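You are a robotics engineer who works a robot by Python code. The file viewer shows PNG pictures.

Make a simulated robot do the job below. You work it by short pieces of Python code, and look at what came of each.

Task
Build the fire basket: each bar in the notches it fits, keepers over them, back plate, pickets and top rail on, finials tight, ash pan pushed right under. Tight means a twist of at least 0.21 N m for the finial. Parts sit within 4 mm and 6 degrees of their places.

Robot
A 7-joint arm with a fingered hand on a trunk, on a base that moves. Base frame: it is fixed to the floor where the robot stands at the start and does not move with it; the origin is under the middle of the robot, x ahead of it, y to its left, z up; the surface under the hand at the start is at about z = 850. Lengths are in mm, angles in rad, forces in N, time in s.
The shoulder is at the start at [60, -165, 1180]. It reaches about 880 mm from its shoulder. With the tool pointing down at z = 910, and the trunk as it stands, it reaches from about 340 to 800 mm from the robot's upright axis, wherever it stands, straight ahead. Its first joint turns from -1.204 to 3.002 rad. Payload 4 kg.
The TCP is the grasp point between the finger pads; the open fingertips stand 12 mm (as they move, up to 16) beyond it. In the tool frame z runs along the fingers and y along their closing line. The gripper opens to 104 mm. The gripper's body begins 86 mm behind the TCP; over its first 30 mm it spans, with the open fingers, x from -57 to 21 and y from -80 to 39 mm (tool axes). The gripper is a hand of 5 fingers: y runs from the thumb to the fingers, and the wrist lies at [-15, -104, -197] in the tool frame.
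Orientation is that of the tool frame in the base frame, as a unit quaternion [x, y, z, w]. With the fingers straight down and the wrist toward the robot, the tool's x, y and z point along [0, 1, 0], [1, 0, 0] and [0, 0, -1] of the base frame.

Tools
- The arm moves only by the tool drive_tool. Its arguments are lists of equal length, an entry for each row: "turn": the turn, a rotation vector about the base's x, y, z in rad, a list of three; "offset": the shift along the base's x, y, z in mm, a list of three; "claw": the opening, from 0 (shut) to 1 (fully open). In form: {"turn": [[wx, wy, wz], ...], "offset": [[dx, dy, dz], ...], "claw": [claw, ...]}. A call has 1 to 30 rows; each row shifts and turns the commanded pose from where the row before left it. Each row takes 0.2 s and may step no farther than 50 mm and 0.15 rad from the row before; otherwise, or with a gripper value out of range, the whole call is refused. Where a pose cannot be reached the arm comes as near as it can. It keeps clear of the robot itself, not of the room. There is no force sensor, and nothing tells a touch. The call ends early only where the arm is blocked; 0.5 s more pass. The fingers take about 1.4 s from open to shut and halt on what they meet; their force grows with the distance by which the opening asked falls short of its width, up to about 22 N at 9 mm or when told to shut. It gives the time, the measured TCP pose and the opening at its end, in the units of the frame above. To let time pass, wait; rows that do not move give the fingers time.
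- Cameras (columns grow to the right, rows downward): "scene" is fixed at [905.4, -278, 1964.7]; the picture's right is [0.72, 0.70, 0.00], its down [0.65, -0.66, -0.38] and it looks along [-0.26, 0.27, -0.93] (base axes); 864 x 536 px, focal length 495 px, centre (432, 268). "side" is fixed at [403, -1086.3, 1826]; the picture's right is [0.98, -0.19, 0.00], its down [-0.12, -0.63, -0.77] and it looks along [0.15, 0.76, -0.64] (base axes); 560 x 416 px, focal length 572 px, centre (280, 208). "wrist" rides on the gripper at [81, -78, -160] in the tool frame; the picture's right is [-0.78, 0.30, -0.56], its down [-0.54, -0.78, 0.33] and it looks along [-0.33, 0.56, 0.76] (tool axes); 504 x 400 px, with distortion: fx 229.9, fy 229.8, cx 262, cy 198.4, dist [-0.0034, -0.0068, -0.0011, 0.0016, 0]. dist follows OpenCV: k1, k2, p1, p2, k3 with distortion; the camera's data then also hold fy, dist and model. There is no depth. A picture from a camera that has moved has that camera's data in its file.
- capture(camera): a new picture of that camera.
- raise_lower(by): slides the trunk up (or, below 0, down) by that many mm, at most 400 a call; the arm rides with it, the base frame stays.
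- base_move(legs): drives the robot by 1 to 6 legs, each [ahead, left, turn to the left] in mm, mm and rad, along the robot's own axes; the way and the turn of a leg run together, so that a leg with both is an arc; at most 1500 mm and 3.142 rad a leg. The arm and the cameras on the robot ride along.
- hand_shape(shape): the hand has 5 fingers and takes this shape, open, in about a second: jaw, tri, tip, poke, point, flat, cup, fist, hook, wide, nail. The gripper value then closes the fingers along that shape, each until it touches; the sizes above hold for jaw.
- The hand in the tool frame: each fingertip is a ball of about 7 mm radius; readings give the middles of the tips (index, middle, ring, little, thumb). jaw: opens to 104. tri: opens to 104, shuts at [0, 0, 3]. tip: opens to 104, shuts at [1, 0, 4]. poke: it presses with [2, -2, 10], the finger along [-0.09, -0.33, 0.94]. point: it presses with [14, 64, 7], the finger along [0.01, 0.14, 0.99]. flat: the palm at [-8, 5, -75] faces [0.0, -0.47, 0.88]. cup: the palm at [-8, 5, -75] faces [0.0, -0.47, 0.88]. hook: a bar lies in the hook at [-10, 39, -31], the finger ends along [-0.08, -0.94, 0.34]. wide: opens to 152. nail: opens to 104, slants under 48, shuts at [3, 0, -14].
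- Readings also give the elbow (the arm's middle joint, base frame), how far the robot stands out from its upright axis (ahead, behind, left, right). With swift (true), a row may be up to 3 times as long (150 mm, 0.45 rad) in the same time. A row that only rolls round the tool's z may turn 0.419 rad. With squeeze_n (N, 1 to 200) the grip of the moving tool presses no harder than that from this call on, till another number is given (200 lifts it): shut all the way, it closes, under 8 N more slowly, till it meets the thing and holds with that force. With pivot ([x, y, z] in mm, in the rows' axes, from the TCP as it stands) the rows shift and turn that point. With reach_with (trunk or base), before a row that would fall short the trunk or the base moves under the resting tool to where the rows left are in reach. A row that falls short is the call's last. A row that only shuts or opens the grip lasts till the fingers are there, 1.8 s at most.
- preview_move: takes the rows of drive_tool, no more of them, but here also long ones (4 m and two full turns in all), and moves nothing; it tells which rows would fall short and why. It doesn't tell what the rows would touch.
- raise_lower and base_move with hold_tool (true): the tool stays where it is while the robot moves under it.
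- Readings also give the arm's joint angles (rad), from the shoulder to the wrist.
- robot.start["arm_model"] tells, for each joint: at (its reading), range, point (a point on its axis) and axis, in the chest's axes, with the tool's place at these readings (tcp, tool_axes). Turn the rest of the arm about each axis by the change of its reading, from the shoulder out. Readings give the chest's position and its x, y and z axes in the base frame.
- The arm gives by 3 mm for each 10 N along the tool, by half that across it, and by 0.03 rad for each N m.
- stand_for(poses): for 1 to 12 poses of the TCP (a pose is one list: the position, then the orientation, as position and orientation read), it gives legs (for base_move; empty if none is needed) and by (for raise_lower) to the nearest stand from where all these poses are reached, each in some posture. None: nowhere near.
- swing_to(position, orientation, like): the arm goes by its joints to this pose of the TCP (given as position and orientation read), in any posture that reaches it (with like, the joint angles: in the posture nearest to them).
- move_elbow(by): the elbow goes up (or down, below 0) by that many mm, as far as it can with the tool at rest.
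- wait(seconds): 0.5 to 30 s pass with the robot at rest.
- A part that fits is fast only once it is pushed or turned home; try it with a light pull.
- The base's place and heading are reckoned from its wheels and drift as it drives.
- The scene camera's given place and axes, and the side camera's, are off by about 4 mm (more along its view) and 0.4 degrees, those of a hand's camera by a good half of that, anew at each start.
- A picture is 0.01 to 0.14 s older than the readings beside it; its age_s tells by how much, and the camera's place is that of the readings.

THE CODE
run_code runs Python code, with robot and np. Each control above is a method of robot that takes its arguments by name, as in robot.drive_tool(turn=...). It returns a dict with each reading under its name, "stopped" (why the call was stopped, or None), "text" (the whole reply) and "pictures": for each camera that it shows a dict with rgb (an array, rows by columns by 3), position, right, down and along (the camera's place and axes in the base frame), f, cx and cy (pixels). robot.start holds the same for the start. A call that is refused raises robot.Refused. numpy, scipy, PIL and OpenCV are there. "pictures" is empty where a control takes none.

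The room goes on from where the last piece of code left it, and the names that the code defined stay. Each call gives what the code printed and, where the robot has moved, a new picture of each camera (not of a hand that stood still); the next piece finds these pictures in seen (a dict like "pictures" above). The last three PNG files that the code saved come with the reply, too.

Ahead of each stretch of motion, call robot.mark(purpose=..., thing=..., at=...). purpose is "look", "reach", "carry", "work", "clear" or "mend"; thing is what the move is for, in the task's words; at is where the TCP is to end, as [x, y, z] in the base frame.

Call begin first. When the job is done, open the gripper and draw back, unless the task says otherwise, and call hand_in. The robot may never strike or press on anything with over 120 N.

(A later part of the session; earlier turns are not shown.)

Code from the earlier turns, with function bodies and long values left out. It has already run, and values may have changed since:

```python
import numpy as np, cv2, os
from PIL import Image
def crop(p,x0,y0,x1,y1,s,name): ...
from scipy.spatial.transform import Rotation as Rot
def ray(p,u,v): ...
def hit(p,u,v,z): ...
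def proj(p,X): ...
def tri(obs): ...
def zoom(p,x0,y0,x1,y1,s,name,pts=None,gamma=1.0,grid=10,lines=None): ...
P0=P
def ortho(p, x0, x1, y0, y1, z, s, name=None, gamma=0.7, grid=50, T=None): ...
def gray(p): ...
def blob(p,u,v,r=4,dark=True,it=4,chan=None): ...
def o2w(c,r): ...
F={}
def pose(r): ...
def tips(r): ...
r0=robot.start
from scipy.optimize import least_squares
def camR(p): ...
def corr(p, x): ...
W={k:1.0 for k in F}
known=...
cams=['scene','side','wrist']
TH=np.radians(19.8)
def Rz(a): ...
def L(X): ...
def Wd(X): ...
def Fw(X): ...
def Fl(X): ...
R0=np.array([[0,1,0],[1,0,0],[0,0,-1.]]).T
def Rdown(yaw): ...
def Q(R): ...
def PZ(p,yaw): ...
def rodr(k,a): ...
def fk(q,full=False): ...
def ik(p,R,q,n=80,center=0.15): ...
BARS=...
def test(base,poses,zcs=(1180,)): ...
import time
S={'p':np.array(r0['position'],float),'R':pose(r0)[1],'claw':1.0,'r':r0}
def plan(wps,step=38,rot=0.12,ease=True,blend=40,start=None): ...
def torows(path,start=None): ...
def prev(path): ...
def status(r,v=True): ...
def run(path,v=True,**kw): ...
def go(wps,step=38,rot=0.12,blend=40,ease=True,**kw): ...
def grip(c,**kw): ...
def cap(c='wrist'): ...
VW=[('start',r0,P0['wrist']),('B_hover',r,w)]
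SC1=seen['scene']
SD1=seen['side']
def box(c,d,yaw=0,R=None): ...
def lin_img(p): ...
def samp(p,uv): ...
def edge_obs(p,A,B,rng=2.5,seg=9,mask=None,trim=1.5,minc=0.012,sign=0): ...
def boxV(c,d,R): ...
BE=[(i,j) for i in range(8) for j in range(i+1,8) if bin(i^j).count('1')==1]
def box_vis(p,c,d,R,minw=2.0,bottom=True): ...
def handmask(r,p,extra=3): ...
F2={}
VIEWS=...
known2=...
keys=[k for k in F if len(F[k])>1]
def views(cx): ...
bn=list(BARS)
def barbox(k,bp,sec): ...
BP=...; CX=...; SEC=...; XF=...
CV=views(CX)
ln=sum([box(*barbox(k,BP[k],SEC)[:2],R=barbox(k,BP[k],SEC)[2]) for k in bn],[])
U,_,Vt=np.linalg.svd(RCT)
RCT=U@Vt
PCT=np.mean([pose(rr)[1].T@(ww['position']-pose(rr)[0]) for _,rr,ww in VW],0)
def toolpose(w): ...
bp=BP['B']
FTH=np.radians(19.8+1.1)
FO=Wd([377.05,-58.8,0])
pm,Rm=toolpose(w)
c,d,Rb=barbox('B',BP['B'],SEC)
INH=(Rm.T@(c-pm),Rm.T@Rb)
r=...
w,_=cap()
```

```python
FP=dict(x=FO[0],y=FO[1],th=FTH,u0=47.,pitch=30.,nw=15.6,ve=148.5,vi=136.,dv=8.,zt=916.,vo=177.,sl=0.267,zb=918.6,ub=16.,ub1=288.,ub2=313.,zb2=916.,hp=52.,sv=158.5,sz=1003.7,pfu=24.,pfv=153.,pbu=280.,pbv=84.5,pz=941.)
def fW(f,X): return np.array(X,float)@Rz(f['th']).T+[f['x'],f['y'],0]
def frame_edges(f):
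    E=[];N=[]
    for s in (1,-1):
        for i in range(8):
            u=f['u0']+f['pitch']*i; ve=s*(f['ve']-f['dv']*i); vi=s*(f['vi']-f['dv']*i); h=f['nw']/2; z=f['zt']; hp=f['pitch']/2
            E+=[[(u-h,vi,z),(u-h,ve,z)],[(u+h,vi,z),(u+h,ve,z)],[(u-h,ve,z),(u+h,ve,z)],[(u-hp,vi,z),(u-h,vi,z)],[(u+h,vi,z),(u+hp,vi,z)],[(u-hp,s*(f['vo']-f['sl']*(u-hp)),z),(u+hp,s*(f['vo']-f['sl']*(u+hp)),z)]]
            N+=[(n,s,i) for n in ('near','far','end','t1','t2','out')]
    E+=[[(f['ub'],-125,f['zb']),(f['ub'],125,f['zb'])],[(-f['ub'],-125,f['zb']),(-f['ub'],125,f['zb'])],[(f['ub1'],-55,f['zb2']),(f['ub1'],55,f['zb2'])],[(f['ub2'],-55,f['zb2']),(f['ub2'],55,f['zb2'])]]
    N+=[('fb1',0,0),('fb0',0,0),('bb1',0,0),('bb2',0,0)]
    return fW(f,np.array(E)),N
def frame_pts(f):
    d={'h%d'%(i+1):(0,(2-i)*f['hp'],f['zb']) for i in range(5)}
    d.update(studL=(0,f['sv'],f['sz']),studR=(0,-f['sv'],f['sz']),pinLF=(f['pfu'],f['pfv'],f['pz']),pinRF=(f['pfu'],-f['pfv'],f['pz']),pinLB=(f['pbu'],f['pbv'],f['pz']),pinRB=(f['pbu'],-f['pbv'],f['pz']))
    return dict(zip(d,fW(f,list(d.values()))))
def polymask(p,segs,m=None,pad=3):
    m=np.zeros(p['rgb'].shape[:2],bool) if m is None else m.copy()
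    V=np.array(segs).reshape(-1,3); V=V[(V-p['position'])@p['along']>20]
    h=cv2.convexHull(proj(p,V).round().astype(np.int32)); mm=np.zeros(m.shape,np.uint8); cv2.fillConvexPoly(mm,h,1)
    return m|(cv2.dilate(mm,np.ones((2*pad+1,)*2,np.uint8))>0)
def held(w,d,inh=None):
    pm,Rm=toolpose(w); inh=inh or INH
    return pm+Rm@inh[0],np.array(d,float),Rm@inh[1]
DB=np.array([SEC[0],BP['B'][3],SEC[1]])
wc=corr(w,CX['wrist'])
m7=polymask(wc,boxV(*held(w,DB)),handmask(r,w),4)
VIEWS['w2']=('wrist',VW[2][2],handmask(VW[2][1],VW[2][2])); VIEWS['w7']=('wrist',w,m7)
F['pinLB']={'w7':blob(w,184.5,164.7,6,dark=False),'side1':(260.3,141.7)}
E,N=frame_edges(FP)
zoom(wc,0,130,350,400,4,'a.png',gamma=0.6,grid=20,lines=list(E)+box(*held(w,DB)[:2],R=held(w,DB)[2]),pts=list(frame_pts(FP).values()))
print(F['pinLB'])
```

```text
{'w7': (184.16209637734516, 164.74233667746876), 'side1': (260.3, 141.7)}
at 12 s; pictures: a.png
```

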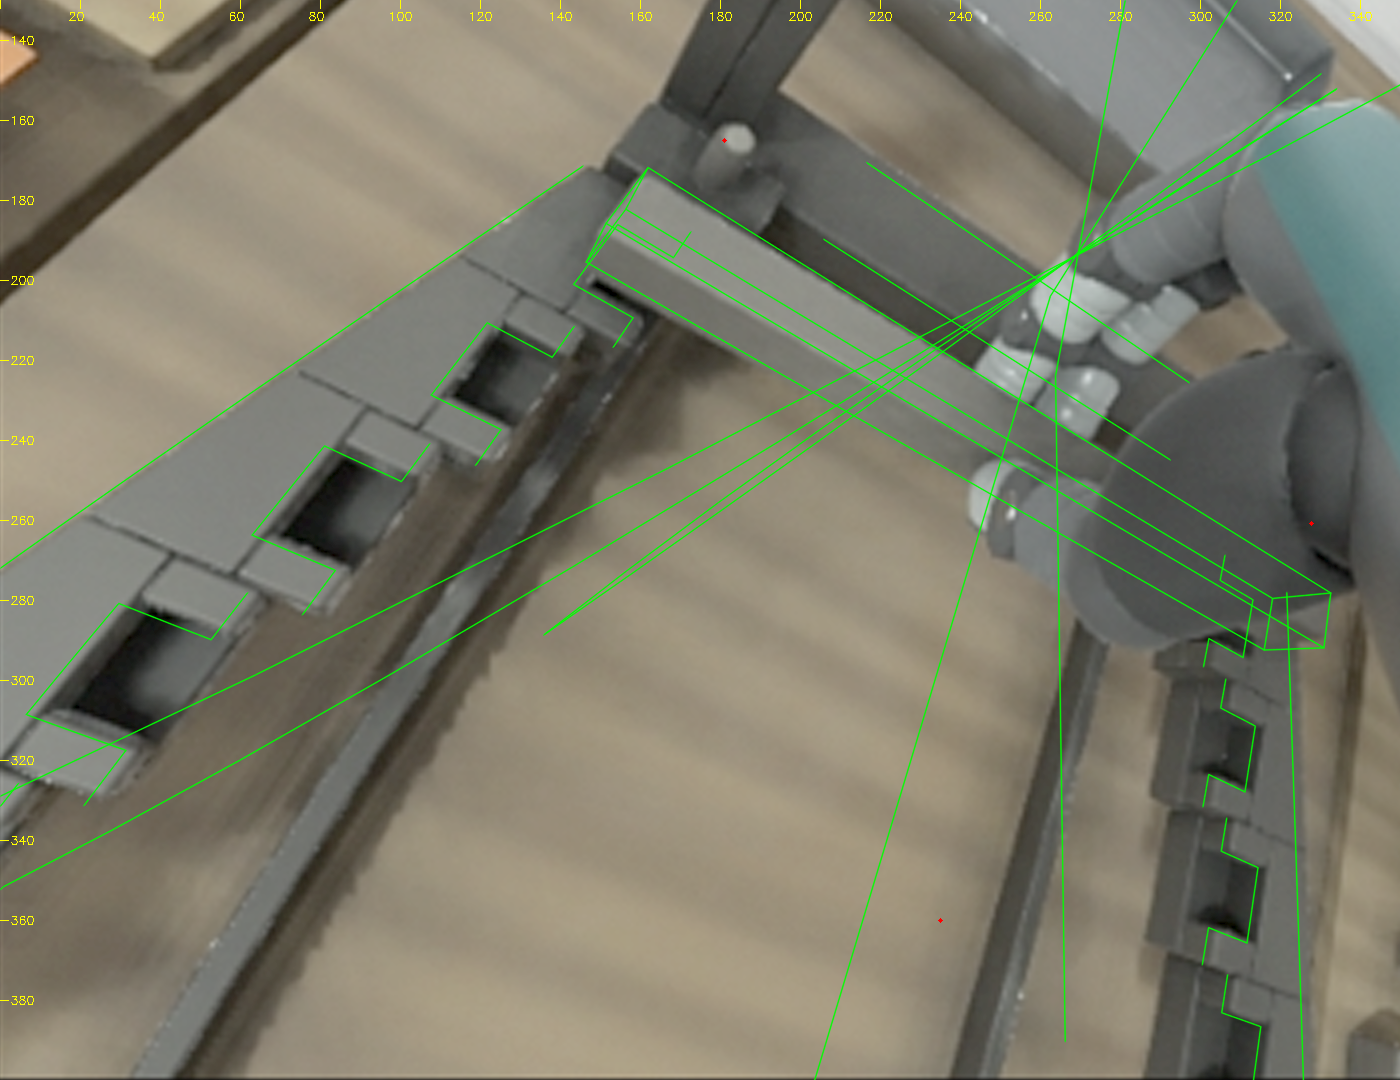

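```python
def proj(p,X):
    X=np.atleast_2d(np.array(X,float))-np.array(p['position'])
    x=X@np.array(p['right']); y=X@np.array(p['down']); z=np.maximum(X@np.array(p['along']),1.0)
    x=x/z;y=y/z
    f=p['f']; fy=p.get('fy',f)
    if 'dist' in p:
        x=np.clip(x,-30,30);y=np.clip(y,-30,30)
        k1,k2,p1,p2,k3=p['dist']; r2=np.minimum(x*x+y*y,2.6)
        r=1+k1*r2+k2*r2*r2+k3*r2**3; ok=(x*x+y*y)<4
        x,y=x*r+ok*(2*p1*x*y+p2*(r2+2*x*x)), y*r+ok*(p1*(r2+2*y*y)+2*p2*x*y)
    return np.stack([f*x+p['cx'],fy*y+p['cy']],1)
class BA:
    def __init__(s): s.v={}; s.pr={}
    def add(s,n,val,sig=None,mean=None):
        s.v[n]=np.atleast_1d(np.array(val,float)).copy()
        if sig is not None: s.pr[n]=(s.v[n].copy() if mean is None else np.array(mean,float),np.array(sig,float))
    def solve(s,fun,free=None,nfev=12):
        free=free or list(s.v); sz=[len(s.v[n]) for n in free]; ix=np.r_[0,np.cumsum(sz)]
        def un(x):
            d=dict(s.v); d.update({n:x[ix[i]:ix[i+1]] for i,n in enumerate(free)}); return d
        def rs(x):
            d=un(x); q=np.concatenate([np.ravel(a) for a in fun(d)])
            q=np.sign(q)*np.sqrt(2*(np.sqrt(1+q*q)-1))
            return np.concatenate([q]+[(d[n]-s.pr[n][0])/s.pr[n][1] for n in free if n in s.pr])
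        o=least_squares(rs,np.concatenate([s.v[n] for n in free]),x_scale='jac',max_nfev=nfev)
        s.v=un(o.x); s.o=o
        try: sd=np.sqrt(np.diag(np.linalg.inv(o.jac.T@o.jac))); s.sd={n:sd[ix[i]:ix[i+1]] for i,n in enumerate(free)}
        except Exception: s.sd={}
        return o
def gather(p,E,idx=None,**kw):
    O=[]
    for j in (range(len(E)) if idx is None else idx):
        for t,uv,nr,g in edge_obs(p,E[j][0],E[j][1],**kw): O.append((j,t,*uv,*nr,g))
    return np.array(O).reshape(-1,7)
def eres(p,E,O):
    if not len(O): return np.zeros(0)
    j=O[:,0].astype(int); Y=E[j,0]*(1-O[:,1:2])+E[j,1]*O[:,1:2]
    return ((proj(p,Y)-O[:,2:4])*O[:,4:6]).sum(1)
def boxE(c,d,R):
    V=boxV(c,d,R); return np.array([[V[i],V[j]] for i,j in BE])
def boxI(p,c,d,R,minw=2.5,bottom=True): return [BE.index(e) for e in box_vis(p,c,d,R,minw,bottom)]
G=BA()
for c,(sp,sa) in zip(cams,[(4,0.007),(4,0.007),(2.4,0.0045)]): G.add('c'+c,CX[c],[sp,sp,sp*1.5,sa,sa,sa],np.zeros(6))
for n,v in VIEWS.items():
    if v[0]=='wrist': G.add('n'+n,np.zeros(6),[.3,.3,.3,.001,.001,.001])
fk_=list(FP); G.add('F',[FP[k] for k in fk_],[0.02 if k in('th','sl') else 0.1 if k in('pitch','dv','hp') else 3 for k in fk_])
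FPT=list(frame_pts(FP)); keys=[k for k in F if len(F[k])>1 and k not in FPT]
for k in keys: G.add('X'+k,XF[k])
for k in bn: G.add('B'+k,BP[k],[5,5,.05,3,5])
G.add('sec',SEC)
def gviews(d): return {n:corr(v[1],d['c'+v[0]]+d.get('n'+n,0)) for n,v in VIEWS.items()}
def gF(d): return dict(zip(fk_,d['F']))
def gbars(d): return np.concatenate([boxE(*barbox(k,d['B'+k],d['sec'])) for k in bn])
# rough start for the left side from hand-picked notch corners
ROUGH=[('w7',(1,6,1),(125.3,211.5)),('w7',(1,6,-1),(112,229.3)),('w7',(1,5,1),(85,243.5)),('w7',(1,5,-1),(69.5,264)),('w7',(1,4,1),(35.5,283)),('w7',(1,4,-1),(16,306.5))]
OF={};OB={}
def gfun(d):
    C=gviews(d); f=gF(d); X=frame_pts(f); X.update({k:d['X'+k] for k in keys}); rr=[]
    for n in VIEWS:
        ks=[k for k in X if k in F and n in F[k]]
        if ks: rr.append((proj(C[n],[X[k] for k in ks])-np.array([F[k][n] for k in ks]))/0.25*np.array([W.get(k,1) for k in ks])[:,None])
    for c,Y,uv,s_ in known2: rr.append((proj(C[c],Y)[0]-uv)/s_)
    for grp in (['r%d'%i for i in range(7)],['k1a','k1b','k2a','k2b'],['p1','p2','p3','p4','p5'],['panA','panB','panC','panD']):
        z=np.array([X[k][2] for k in grp]); rr.append((z-z.mean())/0.3)
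    z=np.array([d['B'+k][4] for k in bn[:7]]); rr.append((z-z.mean())/0.2)
    E,_=frame_edges(f); EB=gbars(d)
    for n,O in OF.items(): rr.append(eres(C[n],E,O)/0.45)
    for n,O in OB.items(): rr.append(eres(C[n],EB,O)/0.5)
    for n,(s,i,e),uv in ROUGH: rr.append((proj(C[n],fW(f,(f['u0']+f['pitch']*i+e*f['nw']/2,s*(f['ve']-f['dv']*i),f['zt'])))[0]-uv)/0.7)
    return rr
W['pinLB']=0.6
def regather(rng,frame=True):
    C=gviews(G.v); E,N=frame_edges(gF(G.v))
    for n in ('scene','side','wrist','w1','w2'):
        idx=[bi*12+j for bi,k in enumerate(bn) for j in boxI(C[n],*barbox(k,G.v['B'+k],G.v['sec']),bottom=(n in('w1','w2') and k in 'AB'))]
        OB[n]=gather(C[n],gbars(G.v),idx,rng=1.3,seg=16,mask=VIEWS[n][2])
    if frame:
        OF['wrist']=gather(C['wrist'],E,[j for j,(a,s,i) in enumerate(N) if s<=0 and a not in('t1','t2') or (s<0 and i<5)],rng=rng,seg=12,trim=1)
        OF['w7']=gather(C['w7'],E,[j for j,(a,s,i) in enumerate(N) if not(s<0 and a in('t1','t2'))],rng=rng,seg=9,mask=m7)
        OF['scene1']=gather(C['scene1'],E,[j for j,(a,s,i) in enumerate(N) if a in('out','fb1','bb1') or (a=='end' and s>0)],rng=1.2,seg=14,trim=1)
t0=time.time()
regather(2,False); G.solve(gfun,nfev=6)
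for rng in (2,1.4):
    regather(rng); ROUGH=[]; o=G.solve(gfun,nfev=6); print(o.cost,len(o.fun),time.time()-t0)
for c in cams: print(c,np.round(G.v['c'+c][:3],2),np.round(np.degrees(G.v['c'+c][3:]),2),np.round(G.sd['c'+c][:3],2))
for n in G.v:
    if n[0]=='n': print(n,np.round(G.v[n][:3],2),np.round(G.v[n][3:]*1000,1))
FP=gF(G.v); print({k:(round(v,3),round(s_,2)) for (k,v),s_ in zip(FP.items(),G.sd['F'])}); print(G.v['sec'])
for k in bn: print(k,np.round(G.v['B'+k],3).tolist())
CV=gviews(G.v); E,N=frame_edges(FP)
for n,O in OF.items(): print(n,len(O),np.std(eres(CV[n],E,O)))
zoom(CV['w7'],0,130,350,400,4,'a.png',gamma=0.6,grid=20,lines=list(E),pts=list(frame_pts(FP).values()))
zoom(CV['wrist'],70,100,170,330,6,'b.png',gamma=0.6,grid=20,lines=list(E),pts=list(frame_pts(FP).values()))
```

```text
208.1433914812533 1125 3.950838565826416
189.7815093095317 1142 6.014809608459473
scene [ 5.89 -4.86 -5.62] [-0.12  0.42 -0.23] [2.57 2.31 1.32]
side [-0.73  1.13  0.06] [-0.05  0.24 -0.3 ] [1.9  2.13 1.64]
wrist [ 1.6  -0.11 -1.15] [-0.2   0.03  0.29] [0.46 0.49 0.85]
nwrist [0.11 0.14 0.28] [-0.4  1.  -0.4]
nw1 [ 0.08 -0.02 -0.07] [ 0.4 -0.4 -0.7]
nw2 [-0.09  0.05 -0.04] [-0.6  0.2  1.6]
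nw7 [-0.08 -0.17 -0.18] [ 0.4 -0.7 -0.2]
{'x': (np.float64(375.483), np.float64(0.63)), 'y': (np.float64(72.656), np.float64(0.52)), 'th': (np.float64(0.359), np.float64(0.0)), 'u0': (np.float64(47.26), np.float64(0.28)), 'pitch': (np.float64(29.959), np.float64(0.06)), 'nw': (np.float64(15.943), np.float64(0.16)), 've': (np.float64(146.763), np.float64(0.34)), 'vi': (np.float64(136.136), np.float64(0.29)), 'dv': (np.float64(7.854), np.float64(0.06)), 'zt': (np.float64(915.966), np.float64(0.82)), 'vo': (np.float64(178.366), np.float64(0.37)), 'sl': (np.float64(0.267), np.float64(0.0)), 'zb': (np.float64(918.945), np.float64(0.85)), 'ub': (np.float64(16.306), np.float64(0.1)), 'ub1': (np.float64(288.58), np.float64(0.59)), 'ub2': (np.float64(315.622), np.float64(0.75)), 'zb2': (np.float64(914.936), np.float64(1.11)), 'hp': (np.float64(51.995), np.float64(0.08)), 'sv': (np.float64(157.732), np.float64(0.57)), 'sz': (np.float64(1004.266), np.float64(1.26)), 'pfu': (np.float64(24.391), np.float64(0.71)), 'pfv': (np.float64(152.563), np.float64(0.7)), 'pbu': (np.float64(280.388), np.float64(0.72)), 'pbv': (np.float64(84.756), np.float64(0.34)), 'pz': (np.float64(941.471), np.float64(1.17))}
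[13.57015357 19.08215178]
A [370.969, -438.13, -0.003, 263.097, 874.074]
B [407.115, -423.728, -0.003, 182.417, 874.058]
C [551.61, -445.769, -0.001, 246.336, 874.118]
D [587.624, -424.09, 0.001, 278.023, 874.112]
E [623.825, -438.473, -0.003, 214.722, 874.16]
F [693.292, -443.155, -0.002, 295.067, 874.205]
G [786.107, -454.449, -0.004, 230.44, 873.919]
H [462.144, -275.563, -0.0, 200.159, 867.967]
wrist 81 0.45261857909643066
w7 61 0.3956654526892922
scene1 34 0.2466658363639057
at 12 s; pictures: a.png, b.png
```

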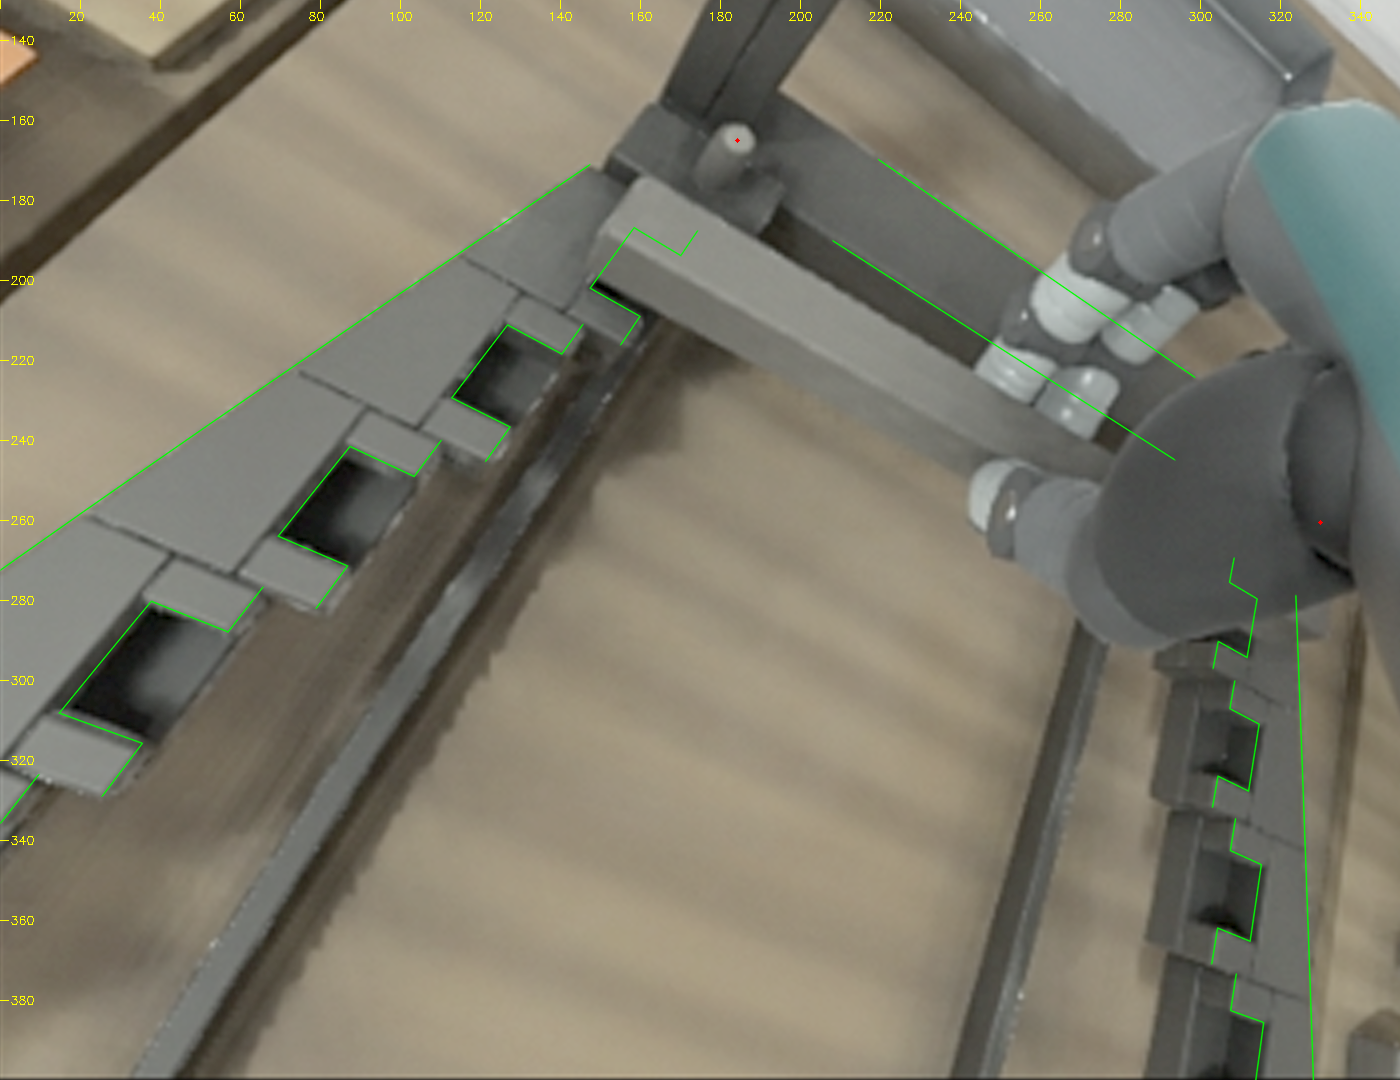

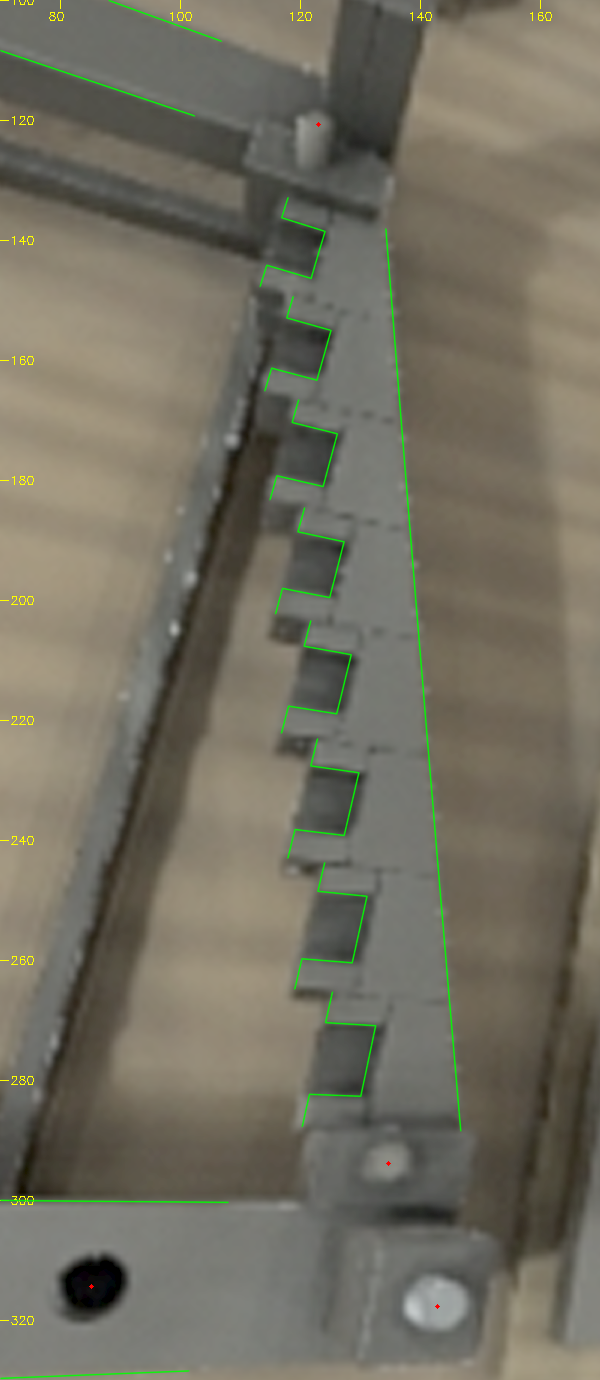

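```python
mu,sg=G.pr['F']
for k,v in dict(pitch=30,dv=8,hp=52).items(): sg[fk_.index(k)]=0.02; mu[fk_.index(k)]=v
def regather(rng):
    C=gviews(G.v); E,N=frame_edges(gF(G.v))
    OF['wrist']=gather(C['wrist'],E,[j for j,(a,s,i) in enumerate(N) if s<=0 and a not in('t1','t2')],rng=rng,seg=12,trim=1)
    OF['w7']=gather(C['w7'],E,[j for j,(a,s,i) in enumerate(N) if a not in('t1','t2') and not(a=='end' and s>0)],rng=rng,seg=9,mask=m7)
    OF['scene1']=gather(C['scene1'],E,[j for j,(a,s,i) in enumerate(N) if a in('out','fb1','bb1')],rng=1.2,seg=14,trim=1)
for rng in (1.8,1.3):
    regather(rng); o=G.solve(gfun,nfev=6); print(o.cost,len(o.fun))
def report():
    for c in cams: print(c,np.round(G.v['c'+c][:3],2),np.round(np.degrees(G.v['c'+c][3:]),2),np.round(G.sd['c'+c][:3],2))
    for n in G.v:
        if n[0]=='n': print(n,np.round(G.v[n][:3],2),np.round(G.v[n][3:]*1000,1))
    print(' '.join('%s=%.4g(%.2f)'%(k,v,s_) for (k,v),s_ in zip(gF(G.v).items(),G.sd['F'])))
report(); FP=gF(G.v); CX={c:G.v['c'+c] for c in cams}; SEC=G.v['sec']
CV=gviews(G.v); E,N=frame_edges(FP)
for n,O in OF.items():
    e=eres(CV[n],E,O); print(n,len(O),np.std(e),{(a,s):round(float(np.mean([x for x,j in zip(e,O[:,0].astype(int)) if N[j][:2]==(a,s)])),2) for a,s in set(N[j][:2] for j in O[:,0].astype(int))})
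def fit_held(wc,mask,d,c0,R0_,sig=(3,0.5,0.6,0.08,0.03,0.03),rngs=(3.5,2,1.3),show=None):
    # c0,R0_: prior pose in the world; box axes: x across, y along, z up. sig: along, across, up, roll, tilt, yaw
    b=BA(); b.add('t',np.zeros(3),[sig[1],sig[0],sig[2]]); b.add('r',np.zeros(3),[sig[4],sig[3],sig[5]])
    def pz(v):
        R=R0_@Rot.from_rotvec(v['r']).as_matrix(); piv=np.array([0,0,d[2]/2-4.5])
        return c0+R0_@(v['t']+piv)-R@piv,d,R
    for rng in rngs:
        O=gather(wc,boxE(*pz(b.v)),boxI(wc,*pz(b.v)),rng=rng,seg=8,mask=mask,trim=1.2,minc=0.008)
        b.solve(lambda v:[eres(wc,boxE(*pz(v)),O)/0.3])
    e=eres(wc,boxE(*pz(b.v)),O)
    print('held: n',len(O),'rms %.2f'%np.std(e),'shift',np.round(b.v['t'],2),'turn',np.round(b.v['r']*1000,1),'sd',np.round(b.sd['t'],2),np.round(b.sd['r']*1000,1))
    return pz(b.v)
def inF(c,R,f=None):
    f=f or FP
    return (c-[f['x'],f['y'],0])@Rz(f['th']),Rot.from_matrix(Rz(f['th']).T@R).as_rotvec()
def ends(c,d,R,f=None):
    return [np.round(inF(c+R@[0,s*d[1]/2,-d[2]/2],R,f)[0],2) for s in(1,-1)]
BP={k:G.v['B'+k] for k in bn}; DB=np.array([SEC[0],BP['B'][3],SEC[1]])
pm,Rm=toolpose(VW[3][2]); c,d,Rb=barbox('B',BP['B'],SEC)
c,d,Rb=fit_held(corr(VW[3][2],CX['wrist']),handmask(VW[3][1],VW[3][2]),DB,c,Rb,sig=(1,1,0.3,.01,.003,.02)); INH=(Rm.T@(c-pm),Rm.T@Rb)
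c,d,Rb=held(w,DB); c,d,Rb=fit_held(CV['w7'],handmask(r,w),DB,c,Rb,sig=(1,.4,.6,.1,.02,.02))
print(inF(c,Rb),ends(c,d,Rb))
zoom(CV['w7'],100,140,300,270,7,'a.png',gamma=0.6,grid=20,lines=list(E)+list(boxE(c,d,Rb)))
```

```text
167.41693379889855 1117
157.79629400610298 1117
scene [ 4.71 -3.94 -6.38] [-0.07  0.47 -0.28] [2.59 2.32 1.33]
side [-0.09  1.35 -0.36] [-0.03  0.22 -0.3 ] [1.9  2.12 1.63]
wrist [ 1.53  0.06 -0.91] [-0.17  0.04  0.28] [0.46 0.49 0.85]
nwrist [0.14 0.16 0.19] [-0.5  0.9 -0.4]
nw1 [ 0.1  -0.06 -0.1 ] [ 0.4 -0.4 -0.7]
nw2 [-0.08 -0.02 -0.07] [-0.6  0.1  1.7]
nw7 [-0.14 -0.08 -0.03] [ 0.5 -0.5 -0.3]
x=375.5(0.63) y=72.41(0.52) th=0.3603(0.00) u0=47.08(0.23) pitch=30(0.02) nw=16.14(0.15) ve=148.9(0.26) vi=136(3.00) dv=7.999(0.02) zt=916.1(0.79) vo=178.4(0.35) sl=0.2681(0.00) zb=919.4(0.85) ub=16.27(0.11) ub1=288.5(0.59) ub2=315.6(0.75) zb2=914.9(1.10) hp=52(0.02) sv=157.6(0.58) sz=1005(1.26) pfu=24.3(0.72) pfv=152.4(0.70) pbu=280.3(0.71) pbv=84.6(0.34) pz=941.6(1.17)
wrist 73 0.2252184158462211 {('out', -1): -0.11, ('far', -1): 0.04, ('fb1', 0): -0.07, ('end', -1): 0.07, ('fb0', 0): -0.04, ('bb1', 0): 0.1, ('near', -1): -0.03, ('bb2', 0): -0.2}
w7 52 0.2795328114567932 {('far', 1): -0.1, ('out', -1): -0.04, ('far', -1): -0.53, ('out', 1): -0.02, ('end', -1): -0.15, ('bb1', 0): -0.15, ('near', -1): 0.08, ('bb2', 0): 0.09, ('near', 1): 0.01}
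scene1 26 0.12296450858420967 {('out', 1): 0.03, ('bb1', 0): -0.05, ('out', -1): -0.03, ('fb1', 0): 0.03}
held: n 30 rms 0.24 shift [ 0.37 -0.31 -0.14] turn [-1.1  0.8  6.4] sd [0.21 0.14 0.29] [2.9 5.4 3. ]
held: n 32 rms 0.08 shift [-0.29  0.62  0.02] turn [11.9 11.9 18.1] sd [0.23 0.12 0.47] [12.1  6.1  5.9]
(array([256.09194205,   3.38676662, 935.37381628]), array([0.00792049, 0.01237683, 0.02132528])) [array([254.03,  94.65, 926.6 ]), array([257.91, -87.73, 925.13])]
at 12 s; pictures: a.png
```

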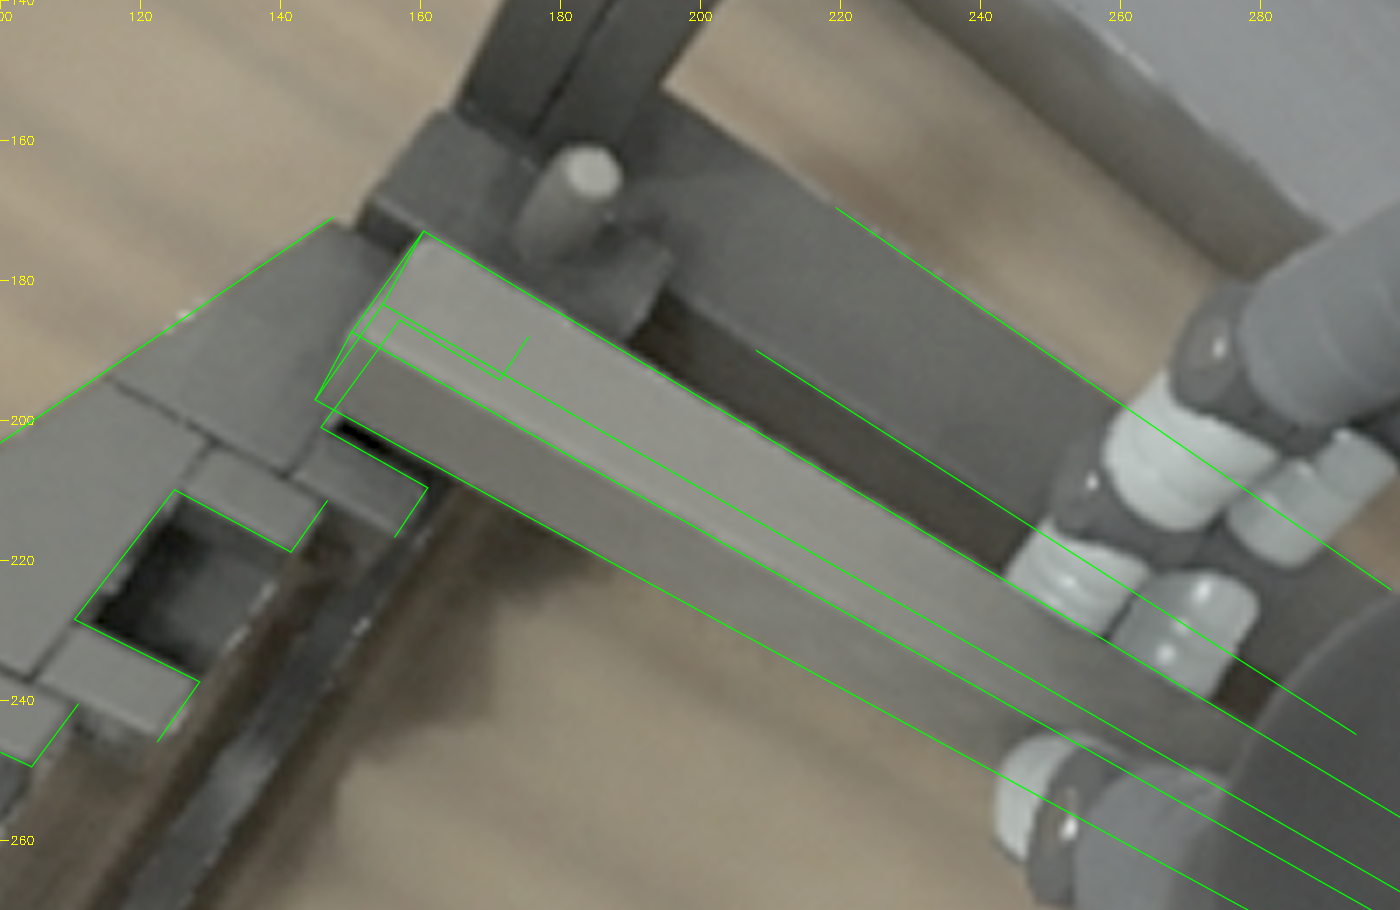

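```python
sc=corr(seen['scene'],CX['scene']); sd_=corr(seen['side'],CX['side'])
bl=list(boxE(c,d,Rb))
def side2(p1,b1,p2,b2,s,name,**kw):
    zoom(p1,*b1,s,'_1.png',**kw); zoom(p2,*b2,s,'_2.png',**kw)
    a=np.array(Image.open('_1.png'));b=np.array(Image.open('_2.png')); h=max(len(a),len(b))
    a=np.pad(a,((0,h-len(a)),(0,4),(0,0)));b=np.pad(b,((0,h-len(b)),(0,0),(0,0)))
    os.remove('_1.png');os.remove('_2.png'); Image.fromarray(np.hstack([a,b])).save(name)
side2(sc,(445,180,515,280),sd_,(240,120,310,200),10,'a.png',gamma=0.6)
side2(sc,(445,180,515,280),sd_,(240,120,310,200),10,'b.png',gamma=0.6,lines=bl)
```

```text
at 12 s; pictures: a.png, b.png
```

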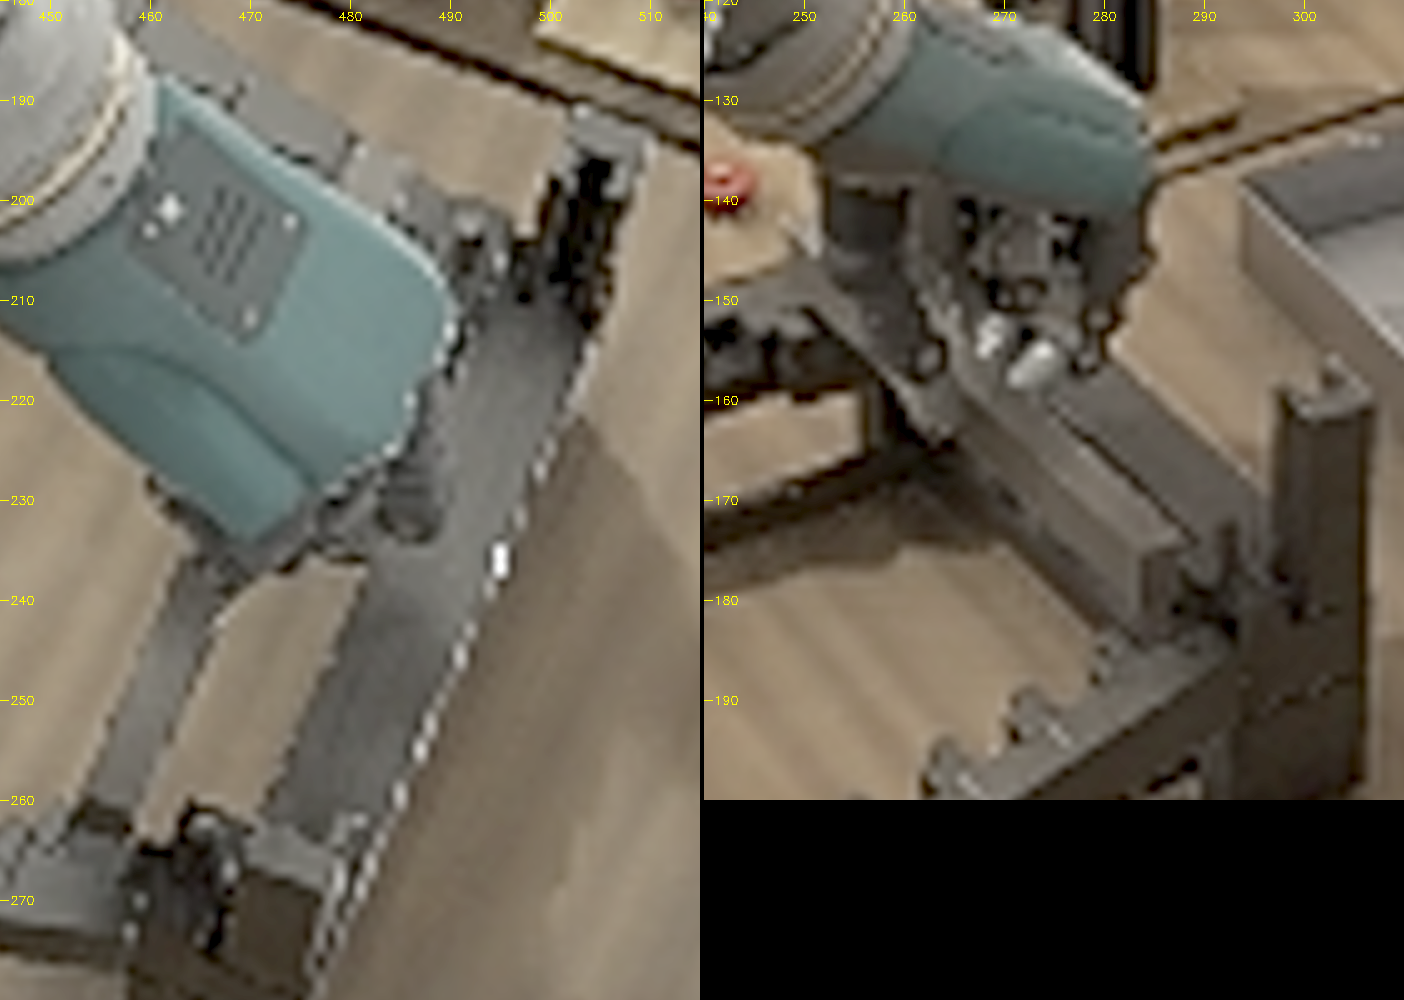

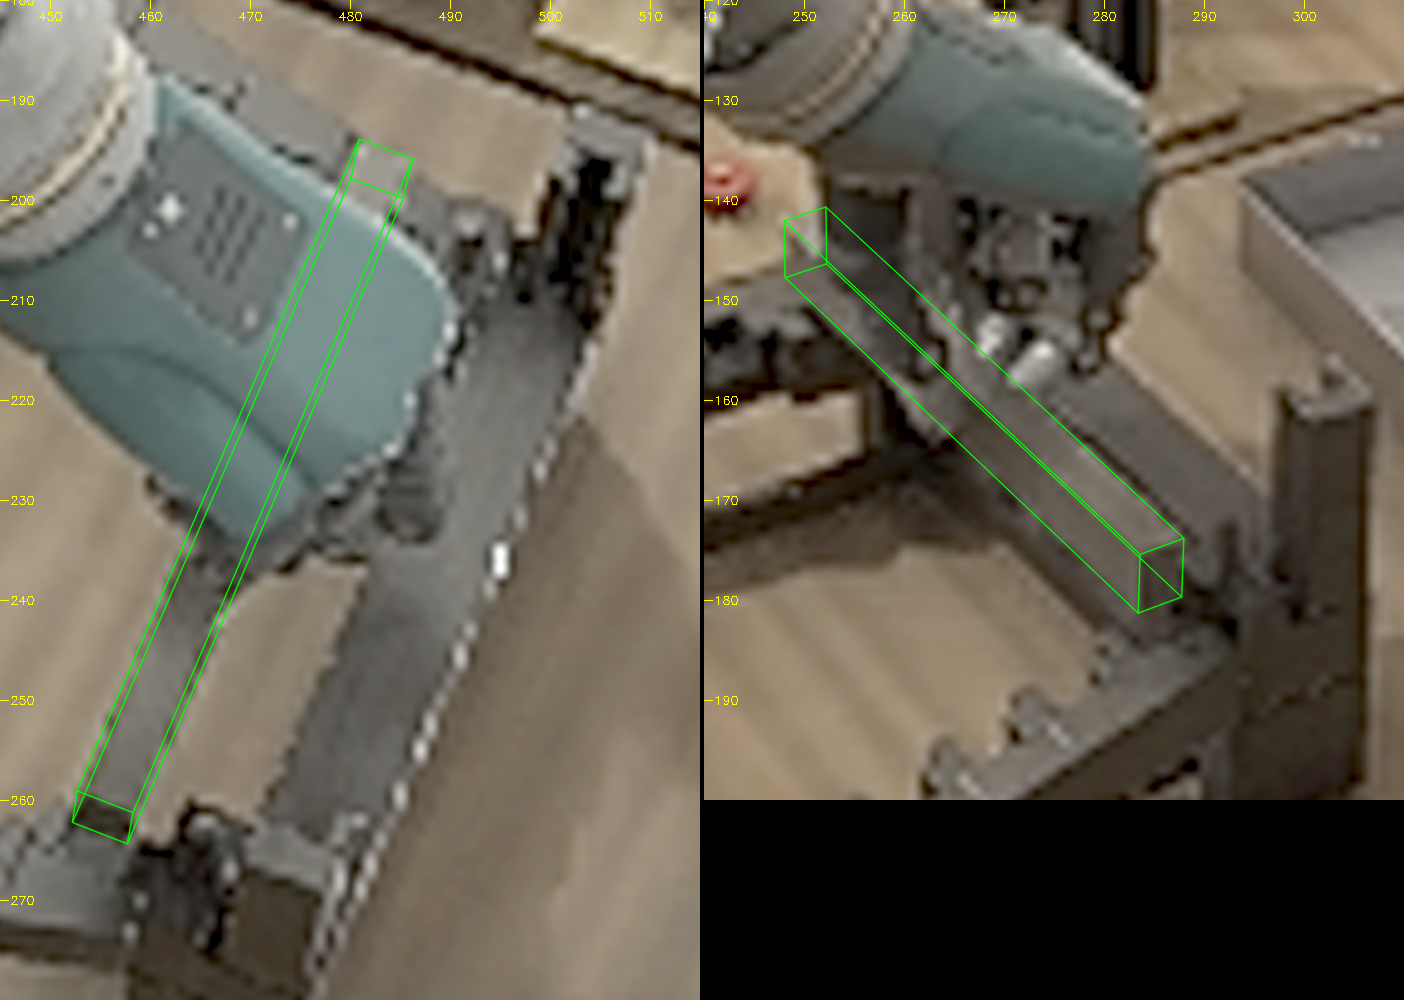

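```python
def robotmask(p,r,pad=2):
    # rough outline of the hand and forearm in a fixed camera
    pm,Rm=pose(r); m=np.zeros(p['rgb'].shape[:2],bool)
    for lo,hi in (([-30,-28,-20],[24,30,12]),([-58,-60,-90],[25,58,-20]),([-60,-150,-240],[30,40,-86])):
        V=boxV((np.array(lo)+hi)/2,np.array(hi)-lo,np.eye(3)); m=polymask(p,pm+V@Rm.T,m,pad)
    el=np.array(r['elbow']); wr=pm+Rm@[-15,-104,-197]
    return polymask(p,np.r_[boxV(el,[110]*3,np.eye(3)),boxV(wr,[85]*3,np.eye(3))],m,0)
def fit_held(vs,d,c0,R0_,sig=(1,0.4,0.6,0.08,0.02,0.03),rngs=(3.5,2,1.3),piv=None,verbose=True):
    b=BA(); b.add('t',np.zeros(3),[sig[1],sig[0],sig[2]]); b.add('r',np.zeros(3),[sig[4],sig[3],sig[5]])
    piv=np.array([0,0,d[2]/2-4.5]) if piv is None else piv
    def pz(v):
        R=R0_@Rot.from_rotvec(v['r']).as_matrix()
        return c0+R0_@(v['t']+piv)-R@piv,d,R
    for k,rng in enumerate(rngs):
        Os=[gather(p,boxE(*pz(b.v)),boxI(p,*pz(b.v),bottom='dist' in p),rng=rng if 'dist' in p else 1.2,seg=8,mask=m,trim=1.2,minc=0.008 if 'dist' in p else 0.02) if (k or 'dist' in p) else np.zeros((0,7)) for p,m,sg in vs]
        b.solve(lambda v:[eres(p,boxE(*pz(v)),O)/sg for (p,m,sg),O in zip(vs,Os)])
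    es=[eres(p,boxE(*pz(b.v)),O) for (p,m,sg),O in zip(vs,Os)]
    if verbose: print('held: n',[len(e) for e in es],'rms',[round(float(np.sqrt(np.mean(e**2))),2) for e in es if len(e)],'shift',np.round(b.v['t'],2),'turn',np.round(b.v['r']*1000,1),'sd',np.round(b.sd['t'],2),np.round(b.sd['r']*1000,1))
    return pz(b.v)
def frame_idx(N,skip=()):
    return [j for j,(a,s,i) in enumerate(N) if a not in('t1','t2') and not(a=='end' and s>0) and not(i in skip and a in('near','far','end'))]
def fix_view(w,mask,skip=(),rngs=(2,1.3),sig=(.35,.0012),extra=None,verbose=True):
    """small correction of this wrist picture's pose from the frame's edges"""
    E,N=frame_edges(FP); idx=frame_idx(N,skip)
    if extra is not None: idx=idx+list(range(len(E),len(E)+len(extra))); E=np.r_[E,extra]
    b=BA(); b.add('n',np.zeros(6),[sig[0]]*3+[sig[1]]*3)
    for rng in rngs:
        O=gather(corr(w,CX['wrist']+b.v['n']),E,idx,rng=rng,seg=9,mask=mask)
        b.solve(lambda v:[eres(corr(w,CX['wrist']+v['n']),E,O)/0.4])
    p=corr(w,CX['wrist']+b.v['n'])
    if verbose: print('view: n',len(O),'rms %.2f'%np.std(eres(p,E,O)),np.round(b.v['n'][:3],2),np.round(b.v['n'][3:]*1000,1))
    return p
PLACED={}
def measure_bar(r,d,name='a.png',box_=(40,90,320,290),fixed=True):
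    global INH
    w,_=cap(); VW.append(('m',r,w)); hm=handmask(r,w); c,d,R=held(w,d)
    m=polymask(corr(w,CX['wrist']),boxV(c,d,R),hm,4)
    for b_ in PLACED.values(): m=polymask(corr(w,CX['wrist']),boxV(*b_),m,2)
    wc=fix_view(w,m); vs=[(wc,hm,0.3)]
    if fixed:
        for cn in ('scene','side'):
            p=corr(cap(cn)[0],CX[cn]); vs.append((p,robotmask(p,r),0.3))
    c,d,R=fit_held(vs,d,c,R)
    print('in frame',*[np.round(x,4) for x in inF(c,R)],'ends',*ends(c,d,R))
    zoom(wc,*box_,5,name,gamma=0.6,grid=20,lines=list(frame_edges(FP)[0])+list(boxE(c,d,R)))
    return c,d,R
def aim(c,R,ct,Rt,r=None,rotgain=1.0):
    """commanded pose that takes the held thing from (c,R) to (ct,Rt)"""
    dR=Rot.from_rotvec(Rot.from_matrix(Rt@R.T).as_rotvec()*rotgain).as_matrix(); pm=pose(S['r'])[0]
    return S['p']+(ct+dR@(pm-c)-pm),dR@S['R']
c,d,Rb=measure_bar(r,DB)
def notch(i,zb): return fW(FP,[FP['u0']+30*i,0,zb+SEC[1]/2])
p_,R_=aim(c,Rb,notch(7,FP['zt']+2.5),Rz(FP['th']))
r=go([(p_,R_,0)],step=5)
c,d,Rb=measure_bar(r,DB,'b.png')
```

```text
view: n 55 rms 0.41 [-0.28 -0.12  0.14] [ 0.5 -0.1 -0.2]
held: n [32, 2, 2] rms [0.09, 0.09, 0.04] shift [-0.21  0.62 -0.02] turn [13.8 11.6 19.1] sd [0.2  0.12 0.41] [6.8 6.1 3.5]
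in frame [256.1641   3.3933 935.3283] [0.0098 0.012  0.0223] ends [254.02  94.67 926.72] [258.07 -87.7  924.91]
t=12.9 pos [616.6 162.4 936. ] err [-0.1  1.2  1.2] rot err [-1.1 -7.9  8.5] gap 8.1 q [ 1.29  0.09 -1.32  1.38 -2.41  1.3  -2.24] 
view: n 52 rms 0.22 [ 0.34 -0.34  0.73] [1.2 1.  0.3]
held: n [32, 2, 5] rms [0.11, 0.18, 0.15] shift [ 0.57 -0.15  0.51] turn [15.4  3.9 20.9] sd [0.2  0.12 0.41] [6.7 6.  3.4]
in frame [256.6458  -1.0225 928.4269] [ 0.0026 -0.0086  0.0112] ends [255.7   90.21 919.15] [257.75 -92.21 918.68]
at 13 s; pictures: scene, wrist, side, a.png, b.png
```

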